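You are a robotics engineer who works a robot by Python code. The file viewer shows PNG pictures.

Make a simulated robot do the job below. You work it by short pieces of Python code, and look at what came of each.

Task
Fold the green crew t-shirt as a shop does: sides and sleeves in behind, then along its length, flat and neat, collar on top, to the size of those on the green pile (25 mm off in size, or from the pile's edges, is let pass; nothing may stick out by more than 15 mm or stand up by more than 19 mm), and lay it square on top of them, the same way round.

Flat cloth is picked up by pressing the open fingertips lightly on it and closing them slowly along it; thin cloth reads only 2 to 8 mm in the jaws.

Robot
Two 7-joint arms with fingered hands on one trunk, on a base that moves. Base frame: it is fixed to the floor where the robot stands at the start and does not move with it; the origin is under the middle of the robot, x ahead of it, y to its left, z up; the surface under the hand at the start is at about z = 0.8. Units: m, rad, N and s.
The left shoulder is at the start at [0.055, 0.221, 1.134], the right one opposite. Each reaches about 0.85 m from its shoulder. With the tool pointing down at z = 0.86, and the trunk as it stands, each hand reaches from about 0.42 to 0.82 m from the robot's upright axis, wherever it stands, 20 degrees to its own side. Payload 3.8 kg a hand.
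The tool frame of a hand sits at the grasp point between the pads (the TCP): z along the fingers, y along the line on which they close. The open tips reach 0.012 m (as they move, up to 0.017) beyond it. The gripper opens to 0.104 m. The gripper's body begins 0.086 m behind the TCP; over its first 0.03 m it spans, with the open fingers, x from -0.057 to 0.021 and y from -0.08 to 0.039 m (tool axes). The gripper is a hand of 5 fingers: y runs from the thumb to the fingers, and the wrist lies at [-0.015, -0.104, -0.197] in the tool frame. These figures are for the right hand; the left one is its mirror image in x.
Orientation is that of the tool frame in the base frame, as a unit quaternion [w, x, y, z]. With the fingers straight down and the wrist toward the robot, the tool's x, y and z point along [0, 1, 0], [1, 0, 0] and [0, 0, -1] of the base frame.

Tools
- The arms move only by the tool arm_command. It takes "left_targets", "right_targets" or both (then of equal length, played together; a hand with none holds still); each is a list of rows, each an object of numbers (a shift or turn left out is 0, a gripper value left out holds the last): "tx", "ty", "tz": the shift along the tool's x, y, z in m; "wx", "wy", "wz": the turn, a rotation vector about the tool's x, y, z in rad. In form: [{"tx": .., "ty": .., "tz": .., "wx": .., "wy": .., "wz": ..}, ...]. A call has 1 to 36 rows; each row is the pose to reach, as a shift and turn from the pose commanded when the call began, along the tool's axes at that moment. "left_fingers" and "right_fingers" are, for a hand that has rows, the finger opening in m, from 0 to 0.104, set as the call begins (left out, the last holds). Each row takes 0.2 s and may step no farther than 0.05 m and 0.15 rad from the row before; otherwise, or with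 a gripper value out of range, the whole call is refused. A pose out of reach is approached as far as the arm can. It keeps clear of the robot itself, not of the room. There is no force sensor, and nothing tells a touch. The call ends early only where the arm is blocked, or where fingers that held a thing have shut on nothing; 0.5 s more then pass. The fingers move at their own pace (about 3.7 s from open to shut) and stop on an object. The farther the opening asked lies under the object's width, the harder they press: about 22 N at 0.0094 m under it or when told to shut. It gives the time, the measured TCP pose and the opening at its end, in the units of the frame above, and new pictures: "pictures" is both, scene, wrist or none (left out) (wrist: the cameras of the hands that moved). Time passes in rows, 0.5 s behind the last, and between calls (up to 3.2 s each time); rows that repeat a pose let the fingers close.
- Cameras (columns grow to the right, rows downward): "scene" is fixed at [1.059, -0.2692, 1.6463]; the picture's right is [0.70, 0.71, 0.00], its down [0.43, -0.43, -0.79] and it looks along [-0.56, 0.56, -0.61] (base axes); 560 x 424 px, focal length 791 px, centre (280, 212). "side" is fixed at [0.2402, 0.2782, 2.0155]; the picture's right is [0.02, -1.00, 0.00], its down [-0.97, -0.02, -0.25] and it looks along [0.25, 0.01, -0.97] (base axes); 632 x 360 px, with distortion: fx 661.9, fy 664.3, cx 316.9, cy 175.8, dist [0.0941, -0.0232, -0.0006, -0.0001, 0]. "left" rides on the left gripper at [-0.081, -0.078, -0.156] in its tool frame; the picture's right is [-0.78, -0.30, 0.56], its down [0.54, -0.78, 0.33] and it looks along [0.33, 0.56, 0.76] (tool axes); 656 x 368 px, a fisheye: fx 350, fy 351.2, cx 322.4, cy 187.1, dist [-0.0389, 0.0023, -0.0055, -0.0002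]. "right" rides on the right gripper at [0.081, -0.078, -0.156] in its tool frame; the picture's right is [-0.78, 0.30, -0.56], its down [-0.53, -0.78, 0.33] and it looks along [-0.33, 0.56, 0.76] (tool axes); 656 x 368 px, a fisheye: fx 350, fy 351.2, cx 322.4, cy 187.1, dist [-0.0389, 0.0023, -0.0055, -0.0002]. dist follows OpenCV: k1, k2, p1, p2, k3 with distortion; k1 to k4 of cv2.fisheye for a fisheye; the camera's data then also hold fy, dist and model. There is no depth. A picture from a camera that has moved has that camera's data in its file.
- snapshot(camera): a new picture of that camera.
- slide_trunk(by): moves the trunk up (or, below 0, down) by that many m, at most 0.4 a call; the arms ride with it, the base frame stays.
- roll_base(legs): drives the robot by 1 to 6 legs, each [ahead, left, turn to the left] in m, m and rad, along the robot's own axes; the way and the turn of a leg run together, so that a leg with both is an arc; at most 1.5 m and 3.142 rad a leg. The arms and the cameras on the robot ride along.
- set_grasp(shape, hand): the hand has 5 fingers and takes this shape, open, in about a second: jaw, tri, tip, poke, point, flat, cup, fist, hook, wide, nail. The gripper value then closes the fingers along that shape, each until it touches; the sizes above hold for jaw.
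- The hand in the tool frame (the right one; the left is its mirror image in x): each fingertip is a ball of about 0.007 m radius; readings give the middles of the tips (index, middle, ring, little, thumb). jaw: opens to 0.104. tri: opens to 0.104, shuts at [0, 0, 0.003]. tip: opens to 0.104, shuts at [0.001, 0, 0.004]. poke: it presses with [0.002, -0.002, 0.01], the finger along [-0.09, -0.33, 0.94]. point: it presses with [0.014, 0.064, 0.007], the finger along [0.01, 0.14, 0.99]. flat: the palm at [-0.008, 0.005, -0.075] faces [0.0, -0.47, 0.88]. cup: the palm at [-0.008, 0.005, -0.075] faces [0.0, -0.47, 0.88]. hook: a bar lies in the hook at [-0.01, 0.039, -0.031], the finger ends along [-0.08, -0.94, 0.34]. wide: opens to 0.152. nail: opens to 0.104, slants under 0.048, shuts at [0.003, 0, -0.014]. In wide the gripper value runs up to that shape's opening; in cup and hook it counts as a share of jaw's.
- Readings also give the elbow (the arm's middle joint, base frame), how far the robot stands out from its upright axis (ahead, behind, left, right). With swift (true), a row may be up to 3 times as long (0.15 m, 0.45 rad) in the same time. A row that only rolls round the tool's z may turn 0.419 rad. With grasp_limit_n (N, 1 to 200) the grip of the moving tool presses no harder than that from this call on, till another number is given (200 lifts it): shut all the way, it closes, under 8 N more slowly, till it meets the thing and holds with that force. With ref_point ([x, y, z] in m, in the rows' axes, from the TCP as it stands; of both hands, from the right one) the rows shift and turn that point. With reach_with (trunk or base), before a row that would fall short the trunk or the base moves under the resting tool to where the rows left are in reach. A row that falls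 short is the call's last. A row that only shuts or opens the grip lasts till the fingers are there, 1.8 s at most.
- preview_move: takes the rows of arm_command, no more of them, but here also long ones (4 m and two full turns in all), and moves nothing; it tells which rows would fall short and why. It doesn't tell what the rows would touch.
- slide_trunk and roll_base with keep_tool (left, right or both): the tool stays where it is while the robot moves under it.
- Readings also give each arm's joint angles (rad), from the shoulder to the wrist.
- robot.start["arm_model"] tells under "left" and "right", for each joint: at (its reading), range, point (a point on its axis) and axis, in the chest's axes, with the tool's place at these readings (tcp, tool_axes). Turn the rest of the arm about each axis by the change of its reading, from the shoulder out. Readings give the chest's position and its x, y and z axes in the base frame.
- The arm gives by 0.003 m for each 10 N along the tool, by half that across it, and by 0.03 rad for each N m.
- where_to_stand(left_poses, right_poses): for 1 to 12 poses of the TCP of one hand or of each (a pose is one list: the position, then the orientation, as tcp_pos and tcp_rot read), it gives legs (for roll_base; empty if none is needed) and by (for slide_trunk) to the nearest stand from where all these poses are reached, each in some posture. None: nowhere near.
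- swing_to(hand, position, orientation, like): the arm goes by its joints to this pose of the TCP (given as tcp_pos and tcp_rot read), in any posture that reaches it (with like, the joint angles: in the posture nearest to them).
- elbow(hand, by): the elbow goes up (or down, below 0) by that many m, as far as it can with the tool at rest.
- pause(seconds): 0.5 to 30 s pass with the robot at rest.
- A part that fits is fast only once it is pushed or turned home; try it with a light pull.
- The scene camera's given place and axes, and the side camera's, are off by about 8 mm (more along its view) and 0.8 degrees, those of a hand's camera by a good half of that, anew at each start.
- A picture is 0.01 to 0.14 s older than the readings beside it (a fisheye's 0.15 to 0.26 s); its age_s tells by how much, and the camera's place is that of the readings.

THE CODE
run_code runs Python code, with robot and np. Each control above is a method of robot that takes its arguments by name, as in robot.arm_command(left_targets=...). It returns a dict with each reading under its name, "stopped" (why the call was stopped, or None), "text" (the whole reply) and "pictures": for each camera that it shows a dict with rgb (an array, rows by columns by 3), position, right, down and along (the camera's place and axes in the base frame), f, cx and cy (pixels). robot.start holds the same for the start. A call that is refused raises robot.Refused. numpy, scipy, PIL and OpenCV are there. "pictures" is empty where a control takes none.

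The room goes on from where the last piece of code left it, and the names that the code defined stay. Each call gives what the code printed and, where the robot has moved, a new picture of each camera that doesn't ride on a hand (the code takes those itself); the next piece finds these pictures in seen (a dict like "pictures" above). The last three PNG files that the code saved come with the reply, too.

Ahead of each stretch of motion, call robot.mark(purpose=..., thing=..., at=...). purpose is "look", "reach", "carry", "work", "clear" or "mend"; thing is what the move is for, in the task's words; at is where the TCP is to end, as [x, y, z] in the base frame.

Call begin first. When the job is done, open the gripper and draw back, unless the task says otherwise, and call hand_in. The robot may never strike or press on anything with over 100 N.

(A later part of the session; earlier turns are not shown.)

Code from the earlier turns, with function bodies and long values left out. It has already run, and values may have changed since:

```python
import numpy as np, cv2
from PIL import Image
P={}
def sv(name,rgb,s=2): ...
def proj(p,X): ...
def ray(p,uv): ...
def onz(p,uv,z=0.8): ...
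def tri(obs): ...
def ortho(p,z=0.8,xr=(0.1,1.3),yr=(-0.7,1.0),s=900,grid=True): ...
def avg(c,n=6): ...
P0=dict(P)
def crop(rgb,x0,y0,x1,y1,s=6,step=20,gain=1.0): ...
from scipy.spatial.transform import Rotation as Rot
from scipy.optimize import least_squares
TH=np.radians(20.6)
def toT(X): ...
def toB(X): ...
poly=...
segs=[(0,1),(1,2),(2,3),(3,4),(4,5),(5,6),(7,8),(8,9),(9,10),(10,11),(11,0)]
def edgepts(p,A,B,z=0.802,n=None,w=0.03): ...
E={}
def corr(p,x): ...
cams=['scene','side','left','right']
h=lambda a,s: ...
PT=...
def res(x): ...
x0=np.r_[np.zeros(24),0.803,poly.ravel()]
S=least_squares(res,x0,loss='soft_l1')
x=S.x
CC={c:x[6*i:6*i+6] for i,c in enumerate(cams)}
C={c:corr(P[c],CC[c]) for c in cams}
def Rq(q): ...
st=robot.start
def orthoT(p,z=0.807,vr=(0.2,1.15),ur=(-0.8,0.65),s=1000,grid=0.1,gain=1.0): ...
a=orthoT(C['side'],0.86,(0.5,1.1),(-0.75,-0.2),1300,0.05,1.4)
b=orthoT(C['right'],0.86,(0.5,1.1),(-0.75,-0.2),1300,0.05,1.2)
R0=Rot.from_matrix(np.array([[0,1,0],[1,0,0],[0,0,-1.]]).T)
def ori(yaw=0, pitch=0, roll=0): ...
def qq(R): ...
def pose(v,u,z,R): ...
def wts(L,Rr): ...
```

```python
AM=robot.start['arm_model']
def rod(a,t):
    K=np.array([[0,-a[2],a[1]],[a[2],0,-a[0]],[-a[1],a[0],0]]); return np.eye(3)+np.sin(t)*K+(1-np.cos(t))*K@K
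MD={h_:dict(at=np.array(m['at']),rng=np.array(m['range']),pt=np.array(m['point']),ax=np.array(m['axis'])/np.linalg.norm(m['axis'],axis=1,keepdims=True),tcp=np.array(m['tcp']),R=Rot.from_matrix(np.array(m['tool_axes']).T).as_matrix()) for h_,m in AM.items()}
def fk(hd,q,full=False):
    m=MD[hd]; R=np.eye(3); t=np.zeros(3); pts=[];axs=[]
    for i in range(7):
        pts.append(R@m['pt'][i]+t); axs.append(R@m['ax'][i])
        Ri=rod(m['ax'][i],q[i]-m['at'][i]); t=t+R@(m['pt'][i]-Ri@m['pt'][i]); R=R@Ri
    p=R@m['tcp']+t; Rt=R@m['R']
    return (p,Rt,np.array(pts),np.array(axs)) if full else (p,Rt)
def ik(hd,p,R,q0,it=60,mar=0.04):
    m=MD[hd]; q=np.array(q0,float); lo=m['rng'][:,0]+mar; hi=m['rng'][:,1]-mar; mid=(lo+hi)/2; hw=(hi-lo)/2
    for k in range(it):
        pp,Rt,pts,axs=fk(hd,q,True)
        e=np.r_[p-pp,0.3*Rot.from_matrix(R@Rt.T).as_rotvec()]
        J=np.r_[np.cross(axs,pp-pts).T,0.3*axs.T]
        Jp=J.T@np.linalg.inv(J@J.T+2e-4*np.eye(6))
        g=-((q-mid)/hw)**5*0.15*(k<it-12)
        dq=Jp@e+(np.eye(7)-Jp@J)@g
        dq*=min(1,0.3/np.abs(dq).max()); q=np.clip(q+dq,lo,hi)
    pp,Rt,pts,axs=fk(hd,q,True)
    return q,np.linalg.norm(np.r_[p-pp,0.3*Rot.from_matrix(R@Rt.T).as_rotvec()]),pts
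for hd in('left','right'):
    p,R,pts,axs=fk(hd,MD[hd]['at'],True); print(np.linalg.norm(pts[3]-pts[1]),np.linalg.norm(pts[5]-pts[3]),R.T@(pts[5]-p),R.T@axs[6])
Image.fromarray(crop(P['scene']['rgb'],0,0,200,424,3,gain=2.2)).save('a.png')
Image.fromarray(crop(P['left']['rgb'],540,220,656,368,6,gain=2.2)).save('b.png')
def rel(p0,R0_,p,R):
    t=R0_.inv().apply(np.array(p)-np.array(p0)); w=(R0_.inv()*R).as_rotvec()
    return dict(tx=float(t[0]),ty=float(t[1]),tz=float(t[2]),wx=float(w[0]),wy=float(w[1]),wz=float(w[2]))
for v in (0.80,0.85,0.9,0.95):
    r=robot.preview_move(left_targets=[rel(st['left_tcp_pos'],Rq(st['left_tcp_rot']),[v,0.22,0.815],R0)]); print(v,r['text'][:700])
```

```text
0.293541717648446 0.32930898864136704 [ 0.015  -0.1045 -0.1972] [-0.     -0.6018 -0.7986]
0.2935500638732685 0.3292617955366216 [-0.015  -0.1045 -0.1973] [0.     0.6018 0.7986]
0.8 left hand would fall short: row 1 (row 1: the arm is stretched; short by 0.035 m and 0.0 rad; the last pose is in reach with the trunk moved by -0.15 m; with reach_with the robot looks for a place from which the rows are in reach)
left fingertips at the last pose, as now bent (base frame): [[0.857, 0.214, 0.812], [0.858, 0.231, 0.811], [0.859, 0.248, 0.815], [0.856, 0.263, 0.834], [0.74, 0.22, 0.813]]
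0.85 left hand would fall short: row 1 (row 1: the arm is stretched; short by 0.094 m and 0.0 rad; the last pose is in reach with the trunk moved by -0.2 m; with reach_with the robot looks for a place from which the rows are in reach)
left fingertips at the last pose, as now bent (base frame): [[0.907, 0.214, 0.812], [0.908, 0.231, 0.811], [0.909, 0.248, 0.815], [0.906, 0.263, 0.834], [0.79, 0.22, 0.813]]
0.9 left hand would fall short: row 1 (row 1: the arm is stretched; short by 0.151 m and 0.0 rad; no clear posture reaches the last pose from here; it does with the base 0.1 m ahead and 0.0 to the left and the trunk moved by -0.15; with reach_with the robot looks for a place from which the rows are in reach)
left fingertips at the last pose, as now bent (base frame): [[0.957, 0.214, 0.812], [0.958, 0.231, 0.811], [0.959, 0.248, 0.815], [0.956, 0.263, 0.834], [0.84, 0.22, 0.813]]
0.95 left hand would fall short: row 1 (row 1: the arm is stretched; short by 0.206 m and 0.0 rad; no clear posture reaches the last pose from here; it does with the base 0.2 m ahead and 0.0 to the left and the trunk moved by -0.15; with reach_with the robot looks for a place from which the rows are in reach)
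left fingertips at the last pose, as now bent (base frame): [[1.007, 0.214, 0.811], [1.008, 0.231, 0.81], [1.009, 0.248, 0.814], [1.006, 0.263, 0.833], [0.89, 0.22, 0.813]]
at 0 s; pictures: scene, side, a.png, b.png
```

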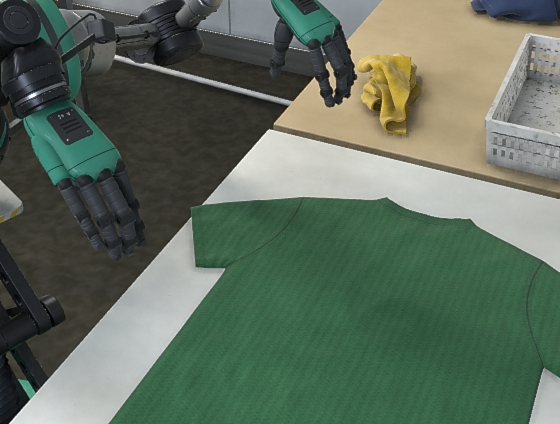

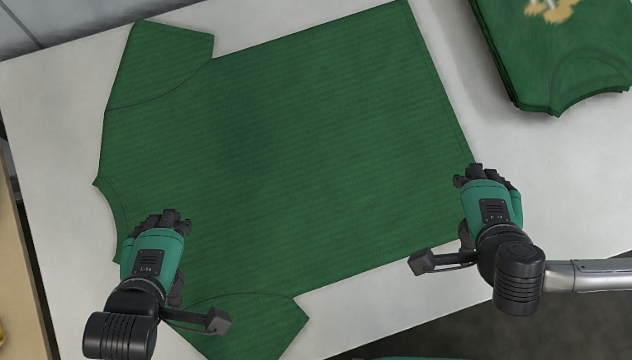

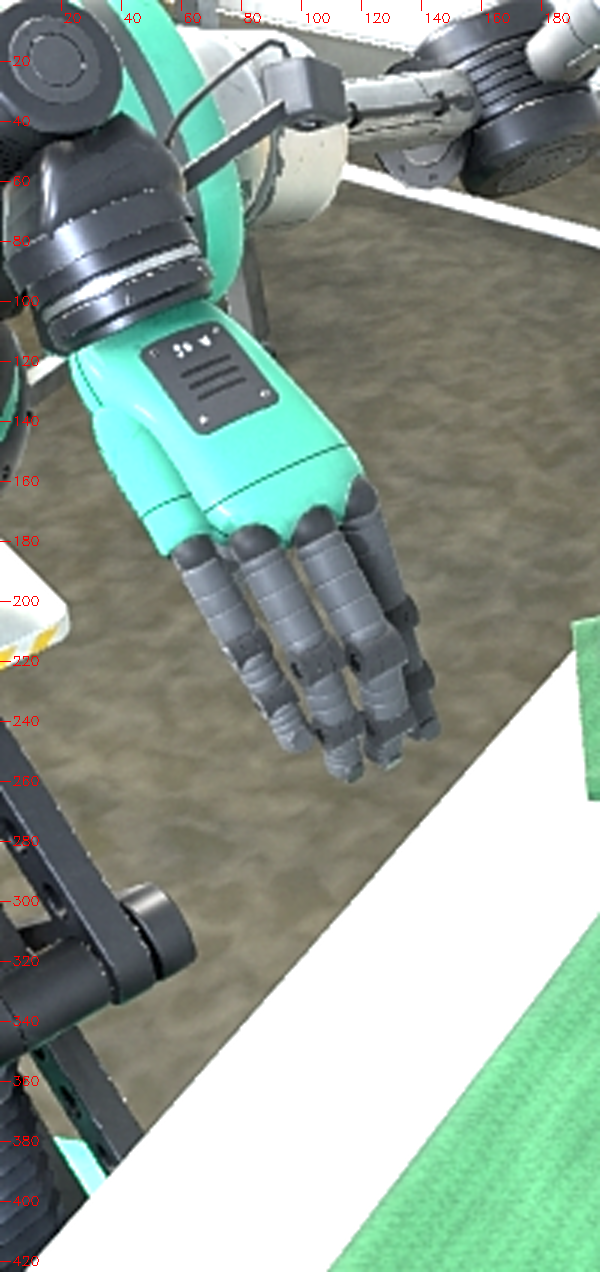

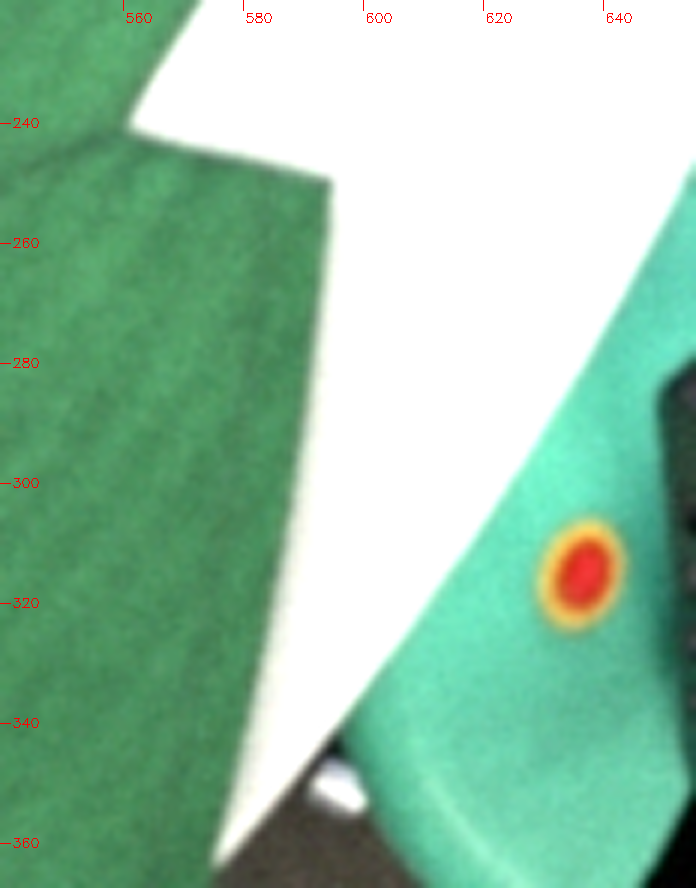

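```python
def chest_at(vr,ur,hdg,cx=0.0154,cz=1.1396,bow=0.1565):
    Rz=Rot.from_euler('z',TH+np.radians(hdg)); 
    return toB([vr,ur,0])+Rz.apply([cx,0,cz]),(Rz*Rot.from_euler('y',bow)).as_matrix()
def ikw(hd,ch,vuz,R,q0):
    p=ch[1].T@(toB(vuz)-ch[0]); return ik(hd,p,ch[1].T@R.as_matrix(),q0)
qL=MD['left']['at']; qR=MD['right']['at']
ch=chest_at(0,0.05,0)
for hd,u,q0 in(('left',0.29,qL),('right',-0.19,qR)):
    q=q0
    for v in [0.55,0.5,0.45,0.42,0.39,0.36,0.33,0.30]:
        q,e,pts=ikw(hd,ch,[v,u,0.815],ori(),q); print(hd,v,round(e,4),q.round(2),toT(ch[0]+ch[1]@pts[3]).round(2))
import re
for v in (0.86,0.87,0.88,0.89):
    r=robot.preview_move(left_targets=[rel(st['left_tcp_pos'],Rq(st['left_tcp_rot']),[v,0.22,0.815],R0)]); print(v,r['text'][:230])
for v in (0.30,0.33,0.36,0.39,0.42):
    r=robot.preview_move(left_targets=[rel(st['left_tcp_pos'],Rq(st['left_tcp_rot']),[v,0.25,0.815],R0)]); print(v,r['text'][:260])
```

```text
left 0.55 0.0 [-0.9   2.32  0.54  1.9   0.87 -0.61  1.51] [0.25 0.47 1.22]
left 0.5 0.0 [-0.81  2.22  0.46  2.09  0.73 -0.68  1.61] [0.22 0.5  1.22]
left 0.45 0.0 [-0.71  2.11  0.36  2.27  0.61 -0.77  1.66] [0.19 0.52 1.22]
left 0.42 0.0 [-0.65  2.03  0.29  2.37  0.54 -0.82  1.66] [0.17 0.53 1.21]
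left 0.39 0.0 [-0.58  1.93  0.19  2.47  0.48 -0.88  1.63] [0.15 0.54 1.19]
left 0.36 0.052 [-0.24  1.62 -0.16  2.47  0.44 -1.01  1.38] [0.09 0.56 1.13]
left 0.33 0.1166 [ 0.08  1.81 -0.56  2.47  0.33 -0.94  1.58] [0.08 0.56 1.19]
left 0.3 0.1988 [ 0.38  1.96 -0.94  2.47  0.22 -0.89  1.66] [0.05 0.55 1.23]
right 0.55 0.0 [ 1.5   1.1  -1.66  1.9  -2.34  0.94 -2.06] [ 0.21 -0.42  1.1 ]
right 0.5 0.0 [ 1.37  1.22 -1.55  2.09 -2.43  1.   -2.01] [ 0.17 -0.44  1.09]
right 0.45 0.0 [ 1.21  1.34 -1.44  2.27 -2.51  1.04 -1.96] [ 0.14 -0.45  1.09]
right 0.42 0.0 [ 1.08  1.41 -1.35  2.37 -2.56  1.05 -1.92] [ 0.12 -0.46  1.09]
right 0.39 0.0 [ 0.94  1.49 -1.27  2.47 -2.62  1.05 -1.87] [ 0.1  -0.46  1.1 ]
right 0.36 0.0518 [ 0.8   1.58 -1.19  2.47 -2.69  1.03 -1.81] [ 0.08 -0.46  1.12]
right 0.33 0.1151 [ 0.69  1.71 -1.16  2.47 -2.78  0.99 -1.72] [ 0.06 -0.46  1.15]
right 0.3 0.1892 [ 0.84  1.88 -1.4   2.47 -2.82  0.93 -1.65] [ 0.02 -0.46  1.18]
0.86 left hand would fall short: row 1 (row 1: the arm is stretched; short by 0.105 m and 0.0 rad; the last pose is in reach with the trunk moved by -0.2 m; with reach_with the robot looks for a place from which the rows are in reach)

0.87 left hand would fall short: row 1 (row 1: the arm is stretched; short by 0.117 m and 0.0 rad; no clear posture reaches the last pose from here; it does with the base 0.1 m ahead and 0.0 to the left and the trunk moved by -0.15; wi
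0.88 left hand would fall short: row 1 (row 1: the arm is stretched; short by 0.128 m and 0.0 rad; no clear posture reaches the last pose from here; it does with the base 0.1 m ahead and 0.0 to the left and the trunk moved by -0.15; wi
0.89 left hand would fall short: row 1 (row 1: the arm is stretched; short by 0.14 m and 0.0 rad; no clear posture reaches the last pose from here; it does with the base 0.1 m ahead and 0.0 to the left and the trunk moved by -0.15; wit
0.3 left hand would fall short: row 1 (row 1: joint 4 at its end (1 is at the shoulder); short by 0.206 m and 0.0 rad; the last pose is in reach with the trunk moved by 0.1 m; with reach_with the robot looks for a place from which the rows are in reach)
left finge
0.33 left hand would fall short: row 1 (row 1: joint 4 at its end (1 is at the shoulder); short by 0.188 m and 0.0 rad; the last pose is in reach with the trunk moved by 0.05 m; with reach_with the robot looks for a place from which the rows are in reach)
left fing
0.36 left hand would fall short: row 1 (row 1: joint 4 at its end (1 is at the shoulder); short by 0.165 m and 0.0 rad; the last pose is in reach with the trunk moved by 0.05 m; with reach_with the robot looks for a place from which the rows are in reach)
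left fing
0.39 every row is in reach
left fingertips at the last pose, as now bent (base frame): [[0.447, 0.244, 0.812], [0.448, 0.261, 0.811], [0.449, 0.278, 0.815], [0.446, 0.293, 0.834], [0.33, 0.25, 0.813]]
0.42 every row is in reach
left fingertips at the last pose, as now bent (base frame): [[0.477, 0.244, 0.812], [0.478, 0.261, 0.811], [0.479, 0.278, 0.815], [0.476, 0.293, 0.834], [0.36, 0.25, 0.813]]
at 0 s; pictures: scene, side
```

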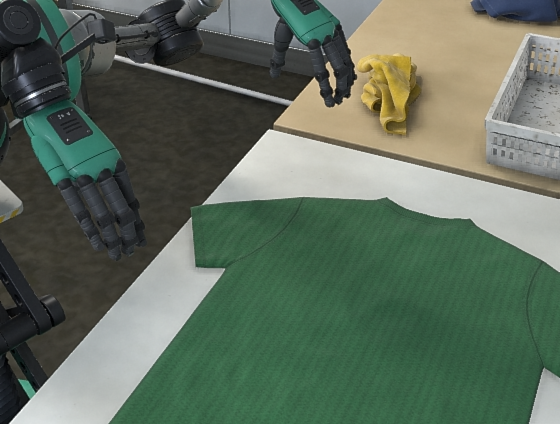

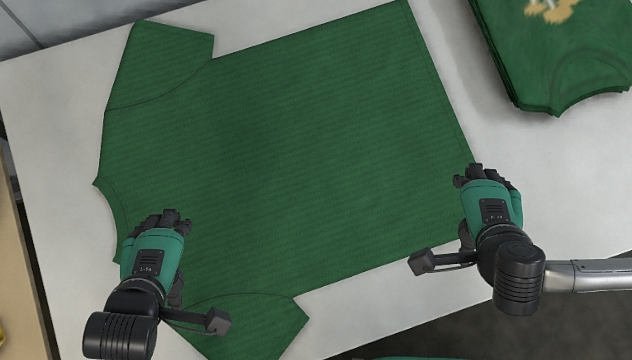

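```python
ST=dict(robot.start); CMD={}
def sync(r):
    global ST
    for k,v in r.items():
        if k not in('pictures',): ST[k]=v
    return r
def meas(hd): return np.array(ST[hd+'_tcp_pos']),Rq(ST[hd+'_tcp_rot'])
def reset(hd): CMD[hd]=meas(hd)
def ypr(R):
    M=(Rot.from_euler('z',-TH)*R*R0.inv()).as_euler('ZYX',degrees=True); return np.array([M[0],-M[1],M[2]])
def status(tips=False):
    for hd in('left','right'):
        p,R=meas(hd); s='%s meas %s ypr %s gap %.4f'%(hd,toT(p).round(4),ypr(R).round(1),ST[hd+'_finger_gap'])
        if hd in CMD: s+=' | cmd %s %s'%(toT(CMD[hd][0]).round(4),ypr(CMD[hd][1]).round(1))
        print(s)
        if tips: print('   tips',np.array(ST[hd+'_fingertips']).round(4).tolist())
    b=ST['robot x, y, heading']; print('base',toT([b[0],b[1],0])[:2],round(np.degrees(b[2]-TH),1),'t',ST['time_s'],'stopped',ST['stopped'])
def rows_of(hd,seq):
    p0,Rs=CMD[hd]; return [rel(p0,Rs,toB(p),R) for p,R in seq]
def play(L=None,Rr=None,lf=None,rf=None,pics=None,preview=False,**kw):
    a=dict(kw)
    if L is not None:
        a['left_targets']=rows_of('left',L)
        if lf is not None and not preview: a['left_fingers']=lf
    if Rr is not None:
        a['right_targets']=rows_of('right',Rr)
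        if rf is not None and not preview: a['right_fingers']=rf
    if preview:
        r=robot.preview_move(**a); print(r['text'].split('\n')[0][:600]); return r
    if pics: a['pictures']=pics
    r=sync(robot.arm_command(**a))
    for hd,s in(('left',L),('right',Rr)):
        if s is not None:
            CMD[hd]=(toB(s[-1][0]),s[-1][1])
            if r['stopped'] or np.linalg.norm(meas(hd)[0]-CMD[hd][0])>0.012: print('!!',hd,r['stopped'],r['text'][:500]); reset(hd)
    return r
from scipy.interpolate import PchipInterpolator
from scipy.spatial.transform import Slerp
def cur(hd): return toT(CMD[hd][0]),CMD[hd][1]
def ease(t,a=0.6): return (1-a)*t+a*(0.5-0.5*np.cos(np.pi*t))
def path(hd,wps,n,e=0.6,ts=None):
    # wps: list of (vuz,R); smooth curve from the commanded pose
    p0,Rs=cur(hd); pts=np.array([p0]+[w[0] for w in wps],float); Rl=Rot.concatenate([Rs]+[w[1] for w in wps])
    if ts is None:
        d=np.linalg.norm(np.diff(pts,axis=0),axis=1)+0.15*np.array([(Rl[i].inv()*Rl[i+1]).magnitude() for i in range(len(wps))])+1e-6
        s=np.r_[0,np.cumsum(d)]/d.sum()
    else: s=np.r_[0,ts]
    f=PchipInterpolator(s,pts); sl=Slerp(s,Rl); t=np.clip(ease(np.arange(1,n+1)/n,e),0,s[-1])
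    return [(f(x),sl(x)) for x in t]
def roll_to(v,u,hdg,**kw):
    b=ST['robot x, y, heading']; g=toB([v,u,0])[:2]-np.array(b[:2]); dth=TH+np.radians(hdg)-b[2]
    c,s=np.cos(b[2]),np.sin(b[2]); d=np.array([c*g[0]+s*g[1],-s*g[0]+c*g[1]])
    if abs(dth)>1e-3:   # arc: solve for the body-frame way
        A=np.array([[np.sin(dth),-(1-np.cos(dth))],[1-np.cos(dth),np.sin(dth)]])/dth; d=np.linalg.solve(A,d)
    r=sync(robot.roll_base(legs=[[float(d[0]),float(d[1]),float(dth)]],**kw)); return r
def mark(purpose,thing,vuz): robot.mark(purpose=purpose,thing=thing,at=[float(a) for a in toB(vuz)])
mark('reach','near sleeve and hem corner of the green t-shirt',[0.353,0.275,0.85])
r=roll_to(0.03,-0.06,0); print(r['text'][:1500])
reset('left');reset('right'); status()
Lp=path('left',[([0.36,0.30,0.93],ori()),([0.353,0.275,0.85],ori())],9)
Rp=path('right',[([0.465,-0.16,0.94],ori()),([0.4625,-0.19,0.85],ori())],9)
play(Lp,Rp,preview=True)
```

```text
time_s: 1.7
left_tcp_pos: [0.2032, 0.531, 1.081]
left_tcp_rot: [0.002, 0.568, 0.823, -0.003]
left_finger_gap: 0.1038
left_shape: jaw
left_fingertips: [[-0.0058, 0.0587, 0.0029], [0.0112, 0.0594, 0.0033], [0.0279, 0.0595, 0.0003], [0.0441, 0.0569, -0.0192], [0.0, -0.0595, 0.0021]]
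left_joint angles: [-0.4, 1.148, 1.302, 2.077, 1.484, -1.707, 0.098]
left_elbow: [-0.1201, 0.4262, 1.0499]
right_tcp_pos: [0.4164, 0.1831, 1.0977]
right_tcp_rot: [-0.003, 0.567, 0.824, -0.001]
right_finger_gap: 0.1038
right_shape: jaw
right_fingertips: [[0.0059, 0.0583, 0.0029], [-0.0106, 0.0586, 0.0036], [-0.028, 0.0593, 0.0003], [-0.0428, 0.0566, -0.0186], [-0.0004, -0.0595, 0.0023]]
right_joint angles: [2.142, 0.244, -1.456, 1.845, -1.768, 1.684, -1.559]
right_elbow: [0.4411, -0.175, 1.2539]
trunk travel left (down, up): [-0.213, 0.244]
robot x, y, heading: [0.0486, -0.0455, 0.366]
stands out: [0.5, 0.36, 0.56, 0.33]
chest position: [0.062, -0.0382, 1.1396]
chest axes: [[0.9216, 0.3557, -0.1553], [-0.3602, 0.9329, -0.0009], [0.1446, 0.0567, 0.9879]]
left meas [0.377  0.4256 1.081 ] ypr [ 0.2 -0.2 -0.4] gap 0.1038 | cmd [0.377  0.4256 1.081 ] [ 0.2 -0.2 -0.4]
right meas [0.4542 0.0249 1.0977] ypr [ 0.3 -0.3  0.2] gap 0.1038 | cmd [0.4542 0.0249 1.0977] [ 0.3 -0.3  0.2]
base [ 0.0295 -0.0597] 0.4 t 1.7 stopped None
left hand would fall short: row 5, 6, 7, 8, 9 (row 5: joint 4 at its end (1 is at the shoulder); short by 0.011 m and 0.0 rad; the last pose is in reach with the trunk moved by 0.05 m; with reach_with the robot looks for a place from which the rows are in reach)
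at 2 s; pictures: scene, side
```

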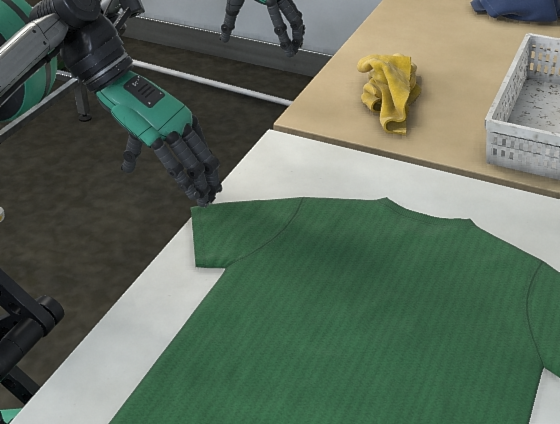

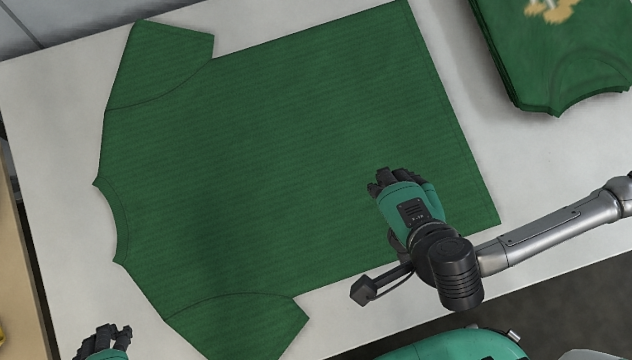

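```python
P1={c:robot.snapshot(camera=c)['pictures'][c] for c in cams}
BASE1=list(ST['robot x, y, heading'])
Lp=path('left',[([0.385,0.345,0.94],ori()),([0.353,0.28,0.845],ori())],10)
Rp=path('right',[([0.465,-0.15,0.94],ori()),([0.4625,-0.19,0.845],ori())],10)
r=play(Lp,Rp,preview=True)
if 'short' not in r['text']:
    mark('reach','near sleeve and hem corner of the green t-shirt',[0.353,0.28,0.845])
    r=play(Lp,Rp,lf=0.04,rf=0.04); status(True)
    P2={c:robot.snapshot(camera=c)['pictures'][c] for c in cams}; ST2=dict(ST)
    sv('l.png',P2['left']['rgb']); sv('r.png',P2['right']['rgb'])
Image.fromarray(np.vstack([cv2.resize(P1[c]['rgb'],None,fx=1.5,fy=1.5) for c in('left','right')])).save('a.png')
```

```text
left hand would fall short: row 8, 9, 10 (row 8: joint 4 at its end (1 is at the shoulder); short by 0.011 m and 0.0 rad; the last pose is in reach with the trunk moved by 0.05 m; with reach_with the robot looks for a place from which the rows are in reach)
at 2 s; pictures: scene, side, a.png
```

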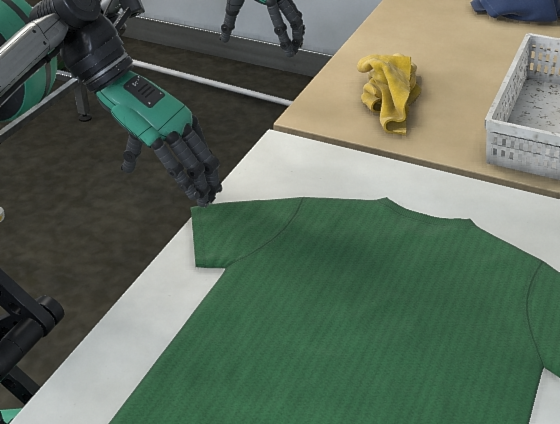

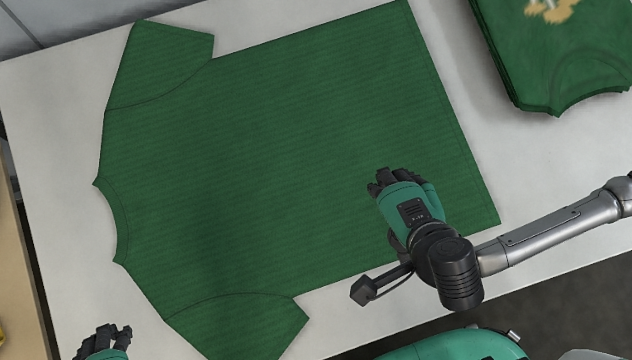

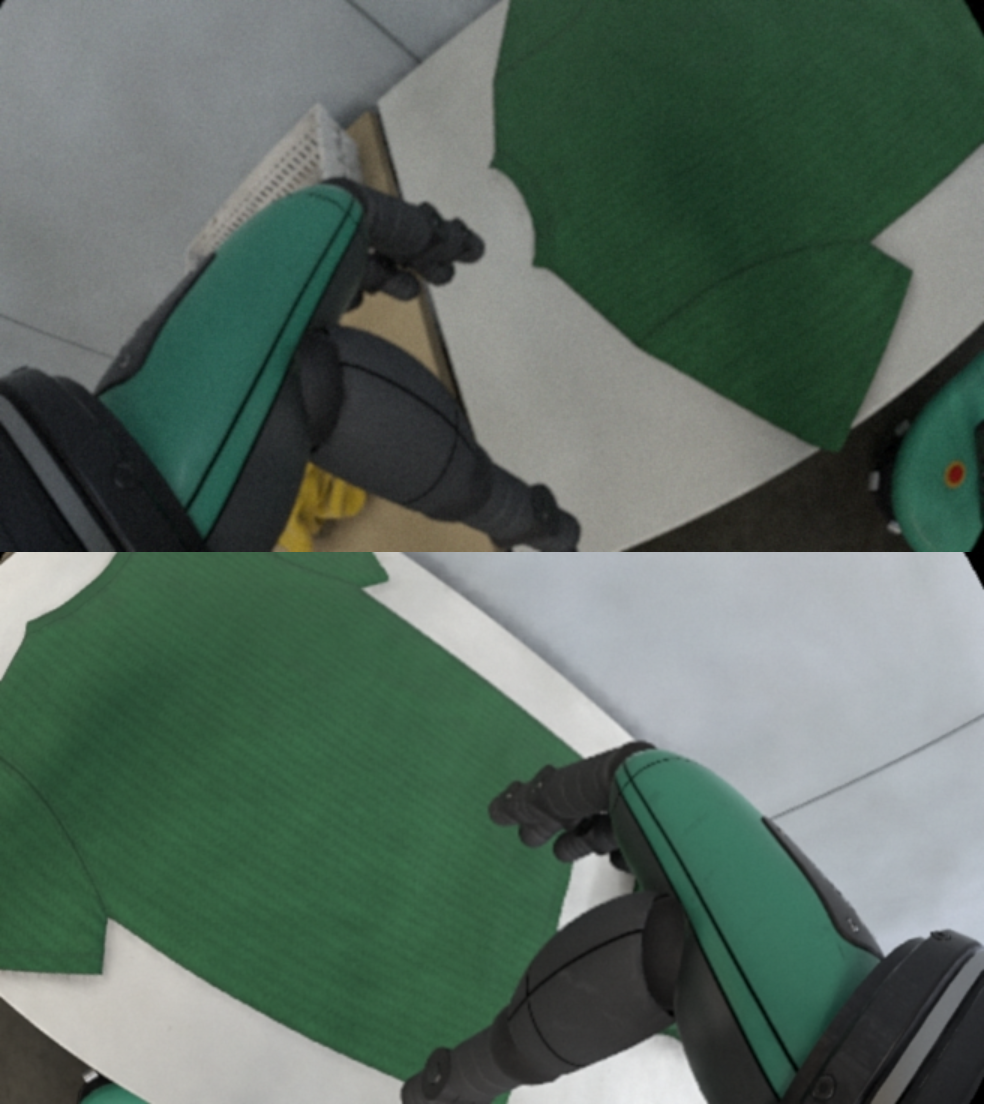

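```python
mark('reach','near sleeve and hem corner of the green t-shirt',[0.353,0.28,0.845])
r=sync(robot.slide_trunk(by=0.06)); reset('left');reset('right'); status(); print(ST['chest position'],ST['chest axes'],ST['stands out'])
Lp=path('left',[([0.385,0.36,0.95],ori()),([0.353,0.28,0.845],ori())],11)
Rp=path('right',[([0.465,-0.15,0.95],ori()),([0.4625,-0.19,0.845],ori())],11)
r=play(Lp,Rp,preview=True)
if 'short' not in r['text']:
    r=play(Lp,Rp,lf=0.04,rf=0.04); status(True)
    P2={c:robot.snapshot(camera=c)['pictures'][c] for c in cams}; ST2=dict(ST)
    sv('l.png',P2['left']['rgb']); sv('r.png',P2['right']['rgb'])
```

```text
left meas [0.3786 0.4242 1.1394] ypr [ 0.  -0.4 -0.3] gap 0.1038 | cmd [0.3786 0.4242 1.1394] [ 0.  -0.4 -0.3]
right meas [0.4558 0.0242 1.1565] ypr [ 0.2 -0.4  0.2] gap 0.1038 | cmd [0.4558 0.0242 1.1565] [ 0.2 -0.4  0.2]
base [ 0.0296 -0.0599] 0.4 t 3.0 stopped None
[0.0454, -0.0454, 1.2023] [[0.9292, 0.3585, -0.0896], [-0.3599, 0.933, -0.0002], [0.0835, 0.0325, 0.996]] [0.5, 0.36, 0.55, 0.33]
every row is in reach
left meas [0.3532 0.2795 0.8461] ypr [ 0. -0.  0.] gap 0.0400 | cmd [0.353 0.28  0.845] [-0. -0.  0.]
   tips [[-0.0059, 0.0273, 0.0044], [0.011, 0.0262, 0.0037], [0.0276, 0.0283, 0.0003], [0.0433, 0.03, -0.012], [-0.0002, -0.0283, 0.003]]
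right meas [ 0.4623 -0.1899  0.8451] ypr [0.3 0.1 0.2] gap 0.0400 | cmd [ 0.4625 -0.19    0.845 ] [-0. -0.  0.]
   tips [[0.0056, 0.0268, 0.0046], [-0.0116, 0.0269, 0.004], [-0.0268, 0.0285, -0.0004], [-0.0435, 0.0302, -0.0123], [-0.0004, -0.0272, 0.0033]]
base [ 0.0296 -0.0599] 0.4 t 5.9 stopped None
at 6 s; pictures: scene, side, l.png, r.png
```

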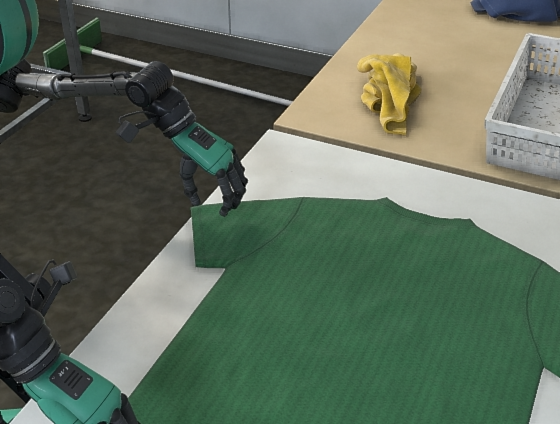

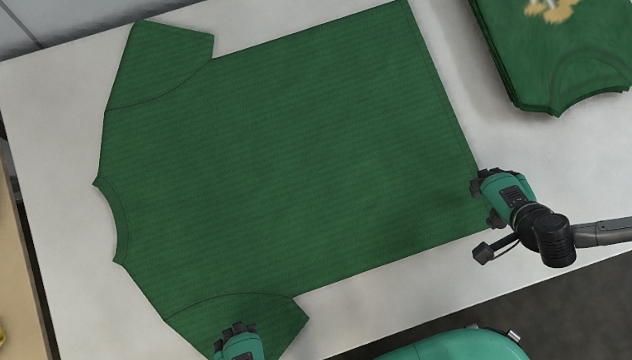

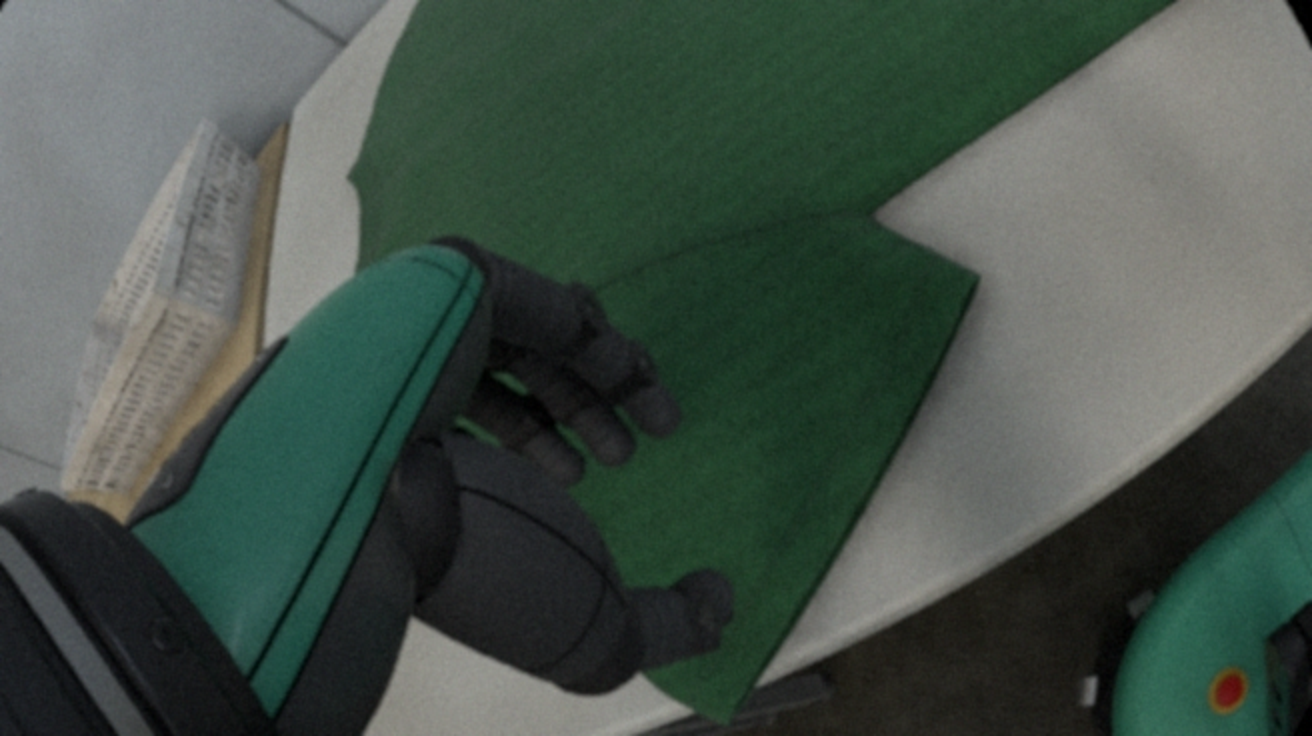

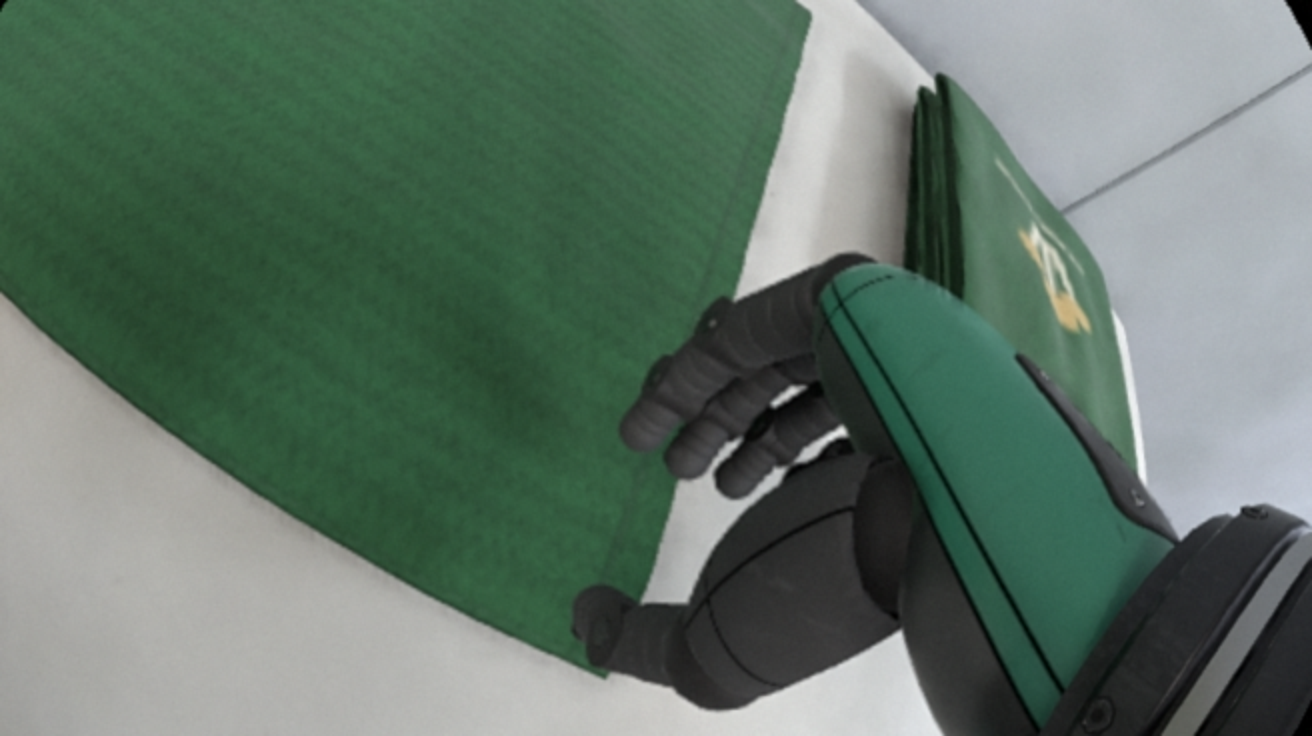

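```python
def corrm(p,x):
    # correction in the camera's own frame
    q=dict(p); B=np.array([p['right'],p['down'],p['along']]).T
    Bn=B@Rot.from_rotvec(x[3:6]).as_matrix(); q['position']=p['position']+B@x[:3]
    q['right'],q['down'],q['along']=Bn.T; return q
polyF=x[25:].reshape(-1,2).copy()
def normimg(p):
    q=dict(p); g=p['rgb'].astype(float); q['rgb']=np.clip(g*170/np.percentile(g[...,0],85),0,255); return q
views={'scene0':('scene',P0['scene']),'side0':('side',P0['side']),'side1':('side',P1['side']),'l0':('left',P0['left']),'l1':('left',P1['left']),'l2':('left',P2['left']),'r0':('right',P0['right']),'r1':('right',P1['right']),'r2':('right',P2['right'])}
E2={}
for k,(c,p) in views.items():
    pn=normimg(p) if c=='left' else p
    for s in segs:
        e=edgepts(pn,polyF[s[0]],polyF[s[1]],0.806,w=0.025)
        if len(e)>=3: E2[k,s]=e
print({k:len(v) for k,v in E2.items()})
PT2={2:[('l0',h((652,162),2)),('side0',h((426,117),2)),('scene0',h((1360,919),2.5))],
    3:[('l0',h((637,131),2)),('side0',h((429,70),2))],
    11:[('l0',h((1124,483),2)),('side0',h((585,596),2)),('scene0',h((563,670),2.5)),('r0',h((7,504),2)),('l2',h((873,215),2)),('l1',h((871,242),1.5)),('r1',h((108,917-552),1.5))],
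    10:[('l0',h((1191,498),2)),('side0',h((619,637),2)),('scene0',h((490,667),2.5)),('r0',h((20,580),2)),('l2',h((980,275),2)),('l1',h((913,271),1.5)),('r1',h((103,974-552),1.5))],
    0:[('r0',h((583,606),2)),('r2',h((607,679),2))],1:[('r0',h((600,98),2)),('r2',h((812,13),2))]}
tipobs=[]
for hd,vw,uvs in(('left','l2',[(658,415),(612,444),(565,464)]),('right','r2',[(643,428),(688,456),(735,478)])):
    T=Rq(ST2[hd+'_tcp_rot']).apply(np.array(ST2[hd+'_fingertips']))+ST2[hd+'_tcp_pos']
    for i,uv in enumerate(uvs): tipobs.append((vw,T[i],h(uv,2)))
hv=[k for k in views if k[0] in 'lr']
def res2(x):
    M={c:x[6*i:6*i+6] for i,c in enumerate(cams)}; z=x[24]; pl=x[25:49].reshape(-1,2); off={k:x[49+6*i:55+6*i] for i,k in enumerate(hv)}
    V0={k:corrm(p,M[c]) for k,(c,p) in views.items()}; V={k:(corr(p,off[k]) if k in off else p) for k,p in V0.items()}; r=[]
    for (k,s),e in E2.items():
        X=toT(onz(V[k],e,z))[:,:2]; A,B=pl[s[0]],pl[s[1]]; d=(B-A)/np.linalg.norm(B-A)
        r+=list(((X-A)@np.array([d[1],-d[0]]))/0.001/np.sqrt(max(1,len(e)/4)))
    for j,o in PT2.items():
        for k,uv in o: r+=list((proj(V[k],toB(np.r_[pl[j],z]))-uv)/1.0)
    for k,T,uv in tipobs: r+=list((proj(V0[k],T)-uv)/2.0)
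    for i,c in enumerate(cams):
        sp,sr=(0.006,np.radians(0.55)) if i<2 else (0.0035,np.radians(0.35))
        r+=list(x[6*i:6*i+3]/sp)+list(x[6*i+3:6*i+6]/sr)
    for k in hv: r+=list(off[k][:3]/0.0015)+list(off[k][3:]/0.003)
    r.append((z-0.803)/0.01); r+=list((pl-poly).ravel()/0.03)
    return np.array(r)
S=least_squares(res2,np.r_[np.zeros(24),0.805,polyF.ravel(),np.zeros(6*len(hv))],loss='soft_l1'); x2=S.x
print(S.cost,len(S.fun)); print(x2[:24].reshape(4,6),x2[24]); print(x2[25:49].reshape(-1,2)); print(dict(zip(hv,x2[49:].reshape(-1,6))))
print('sd',np.sqrt(np.diag(np.linalg.inv(S.jac.T@S.jac)))[24:29])
MC={c:x2[6*i:6*i+6] for i,c in enumerate(cams)}
def snap(c,n=1):
    ps=[robot.snapshot(camera=c)['pictures'][c] for _ in range(n)]
    p=dict(ps[-1]); p['rgb']=np.mean([q['rgb'].astype(float) for q in ps],0).round().astype(np.uint8); return corrm(p,MC[c])
V={k:corrm(p,MC[c]) for k,(c,p) in views.items()}
for a,b in [((354,55),h((942,75),2)),((346.5,62),h((920,88),2)),((395,119),h((1030,240),2))]:
    X,e=tri([(V['r0'],a),(V['r2'],b)]); print(toT(X),e)
```

```text
{('scene0', (1, 2)): 7, ('scene0', (5, 6)): 11, ('scene0', (7, 8)): 11, ('scene0', (8, 9)): 14, ('scene0', (9, 10)): 13, ('scene0', (10, 11)): 4, ('scene0', (11, 0)): 27, ('side0', (0, 1)): 31, ('side0', (1, 2)): 32, ('side0', (2, 3)): 4, ('side0', (3, 4)): 10, ('side0', (4, 5)): 16, ('side0', (5, 6)): 11, ('side0', (8, 9)): 5, ('side0', (9, 10)): 6, ('side0', (10, 11)): 4, ('side0', (11, 0)): 24, ('side1', (0, 1)): 40, ('side1', (1, 2)): 32, ('side1', (2, 3)): 4, ('side1', (3, 4)): 11, ('side1', (4, 5)): 16, ('side1', (5, 6)): 11, ('side1', (7, 8)): 11, ('side1', (8, 9)): 7, ('side1', (9, 10)): 6, ('side1', (10, 11)): 4, ('side1', (11, 0)): 22, ('l0', (2, 3)): 4, ('l0', (3, 4)): 8, ('l0', (4, 5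)): 4, ('l0', (5, 6)): 8, ('l0', (7, 8)): 3, ('l0', (9, 10)): 12, ('l0', (10, 11)): 4, ('l0', (11, 0)): 30, ('l1', (4, 5)): 7, ('l1', (5, 6)): 9, ('l1', (7, 8)): 11, ('l1', (8, 9)): 15, ('l1', (9, 10)): 12, ('l1', (10, 11)): 4, ('l1', (11, 0)): 14, ('l2', (5, 6)): 4, ('l2', (9, 10)): 8, ('l2', (10, 11)): 3, ('l2', (11, 0)): 13, ('r0', (0, 1)): 40, ('r0', (1, 2)): 23, ('r0', (10, 11)): 3, ('r0', (11, 0)): 34, ('r1', (0, 1)): 8, ('r1', (1, 2)): 30, ('r1', (2, 3)): 4, ('r1', (3, 4)): 3, ('r1', (7, 8)): 4, ('r1', (9, 10)): 9, ('r1', (10, 11)): 4, ('r1', (11, 0)): 25, ('r2', (0, 1)): 31, ('r2', (11, 0)): 18}
45.50636551571311 946
[[-0.003   0.003   0.0002 -0.0012  0.002  -0.0005]
 [-0.0053  0.0012 -0.0104  0.0009  0.0009 -0.0014]
 [-0.0021 -0.0019  0.0024 -0.0106 -0.005  -0.0004]
 [-0.0001 -0.0017  0.0026  0.0024  0.0038 -0.0006]] 0.8046930751803885
[[ 0.4262 -0.2199]
 [ 0.9202 -0.2176]
 [ 0.9182  0.1961]
 [ 0.9677  0.175 ]
 [ 1.054   0.315 ]
 [ 0.8787  0.424 ]
 [ 0.7513  0.4702]
 [ 0.5863  0.4685]
 [ 0.4619  0.4229]
 [ 0.2887  0.315 ]
 [ 0.3794  0.1749]
 [ 0.4235  0.1941]]
{'l0': array([ 0.001 , -0.0004, -0.001 ,  0.0006,  0.0023,  0.0007]), 'l1': array([ 0.0004, -0.0009,  0.0002, -0.0009, -0.0005, -0.0011]), 'l2': array([-0.0017,  0.0029,  0.0006,  0.0022, -0.0004,  0.0018]), 'r0': array([-0.0009, -0.0004,  0.0007, -0.0003, -0.0004, -0.0008]), 'r1': array([ 0.0002, -0.0006, -0.001 , -0.0012,  0.0002, -0.    ]), 'r2': array([ 0.0007,  0.0009,  0.0002,  0.0008, -0.0007,  0.0006])}
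sd [0.0029 0.0017 0.0022 0.0032 0.0026]
[ 0.9341 -0.3312  0.8425] [array([0.6, 0.2]), array([-0.7, -0.4])]
[ 0.9266 -0.3264  0.8211] [array([0.6, 0.2]), array([-0.7, -0.4])]
[ 0.7887 -0.4153  0.8564] [array([0.1, 0.1]), array([-0.1, -0.1])]
at 6 s; pictures: none, as the robot has not moved
```

```python
mark('reach','near sleeve and hem corner of the green t-shirt',[0.352,0.28,0.814])
O=ori(0,1.5)
Lp=path('left',[([0.352,0.28,0.8145],O)],5); Rp=path('right',[([0.4625,-0.192,0.8145],O)],5)
r=play(Lp,Rp); status(True)
def wr(n=2,s=2,g=(1.6,1.15)):
    global WL,WR
    WL=snap('left',n+2); WR=snap('right',n)
    sv('l.png',np.clip(WL['rgb']*g[0],0,255).astype(np.uint8),s); sv('r.png',np.clip(WR['rgb']*g[1],0,255).astype(np.uint8),s)
wr()
```

```text
left meas [0.3526 0.2796 0.8158] ypr [0.  1.5 0.2] gap 0.0400 | cmd [0.352  0.28   0.8145] [ 0.   1.5 -0. ]
   tips [[-0.0059, 0.0273, 0.0044], [0.011, 0.0262, 0.0037], [0.0276, 0.0283, 0.0003], [0.0433, 0.03, -0.012], [-0.0002, -0.0283, 0.003]]
right meas [ 0.4629 -0.1914  0.815 ] ypr [0.3 1.4 0.1] gap 0.0400 | cmd [ 0.4625 -0.192   0.8145] [ 0.   1.5 -0. ]
   tips [[0.0056, 0.0268, 0.0046], [-0.0116, 0.0269, 0.004], [-0.0268, 0.0285, -0.0004], [-0.0435, 0.0302, -0.0123], [-0.0004, -0.0272, 0.0033]]
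base [ 0.0296 -0.0599] 0.4 t 7.2 stopped None
at 7 s; pictures: scene, side, l.png, r.png
```

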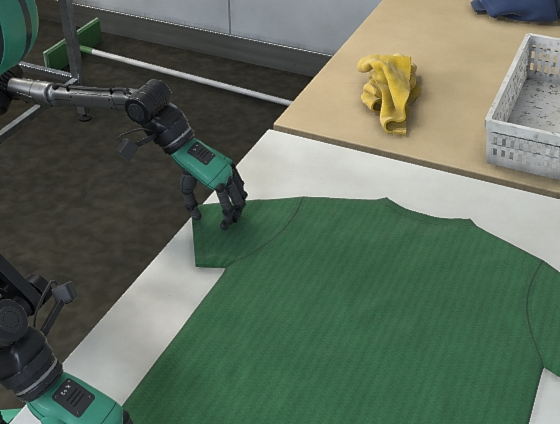

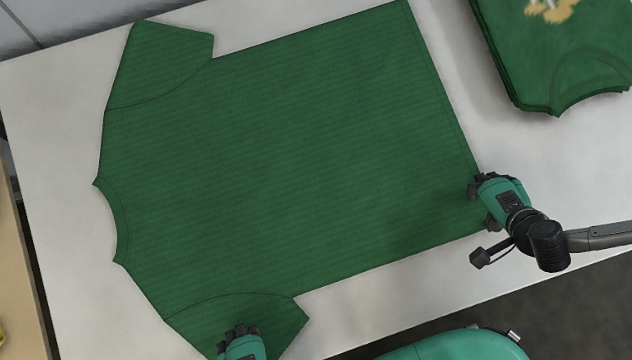

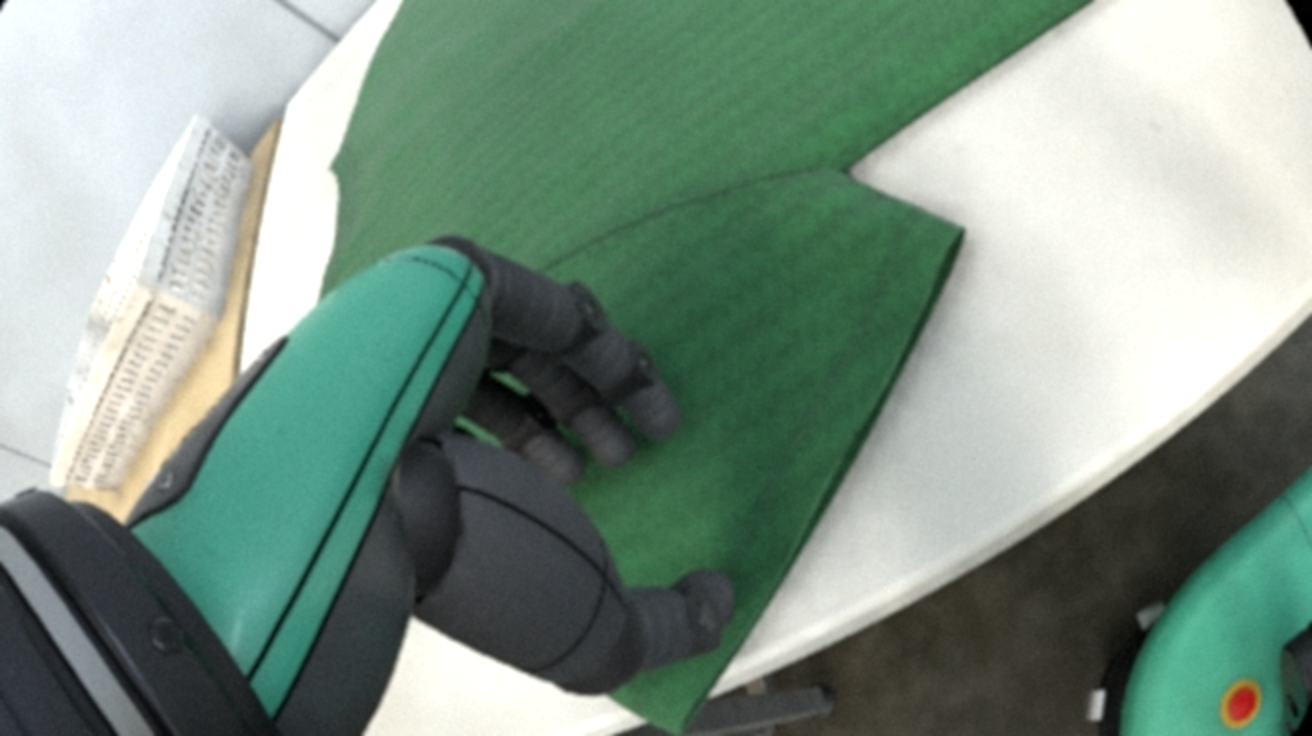

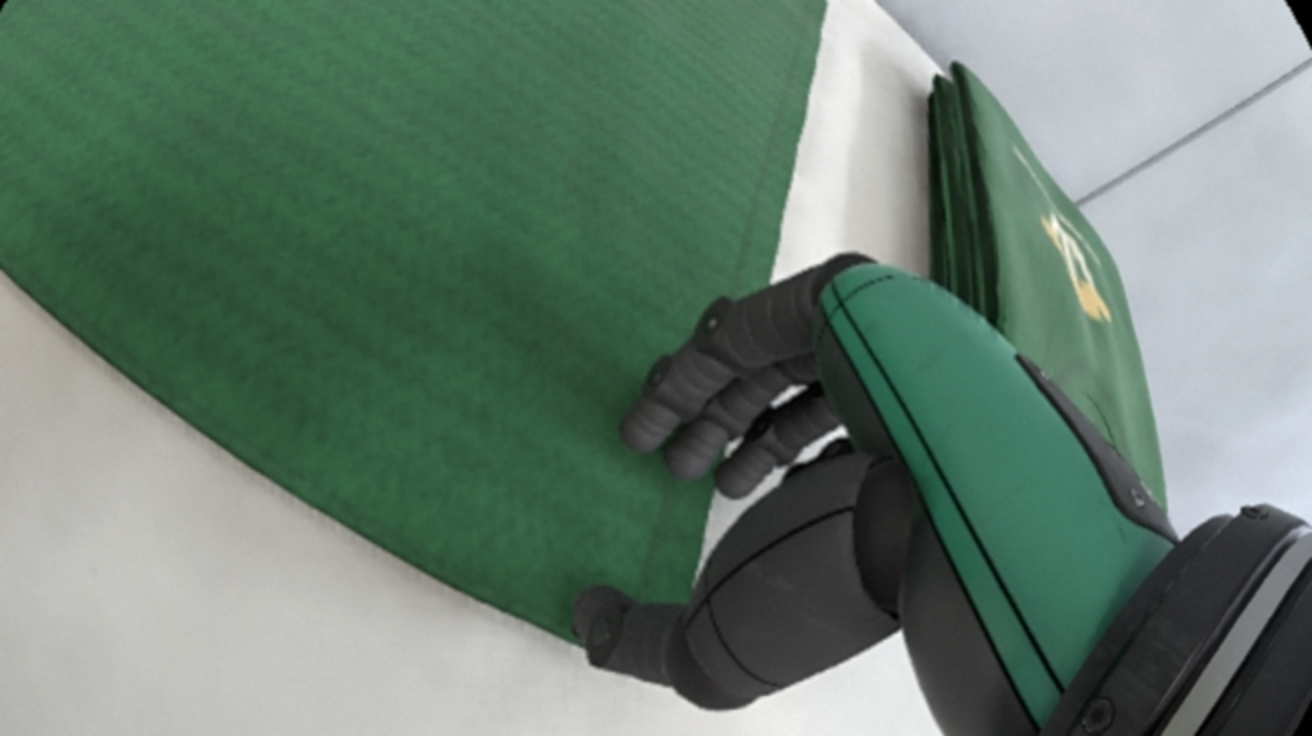

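```python
Lp=path('left',[([0.352,0.28,0.8105],O)],2); Rp=path('right',[([0.4625,-0.192,0.8105],O)],2)
r=play(Lp,Rp); status(True); wr()
```

```text
left meas [0.3524 0.2795 0.8126] ypr [0.  1.5 0.2] gap 0.0403 | cmd [0.352  0.28   0.8105] [0.  1.5 0. ]
   tips [[-0.0059, 0.0273, 0.0044], [0.011, 0.0262, 0.0037], [0.0276, 0.0283, 0.0003], [0.0433, 0.03, -0.012], [-0.0002, -0.0283, 0.003]]
right meas [ 0.463  -0.1916  0.8116] ypr [0.3 1.4 0.1] gap 0.0400 | cmd [ 0.4625 -0.192   0.8105] [0.  1.5 0. ]
   tips [[0.0056, 0.0268, 0.0046], [-0.0116, 0.0269, 0.004], [-0.0268, 0.0285, -0.0004], [-0.0435, 0.0302, -0.0123], [-0.0004, -0.0272, 0.0033]]
base [ 0.0296 -0.0599] 0.4 t 8.0 stopped None
at 8 s; pictures: scene, side, l.png, r.png
```

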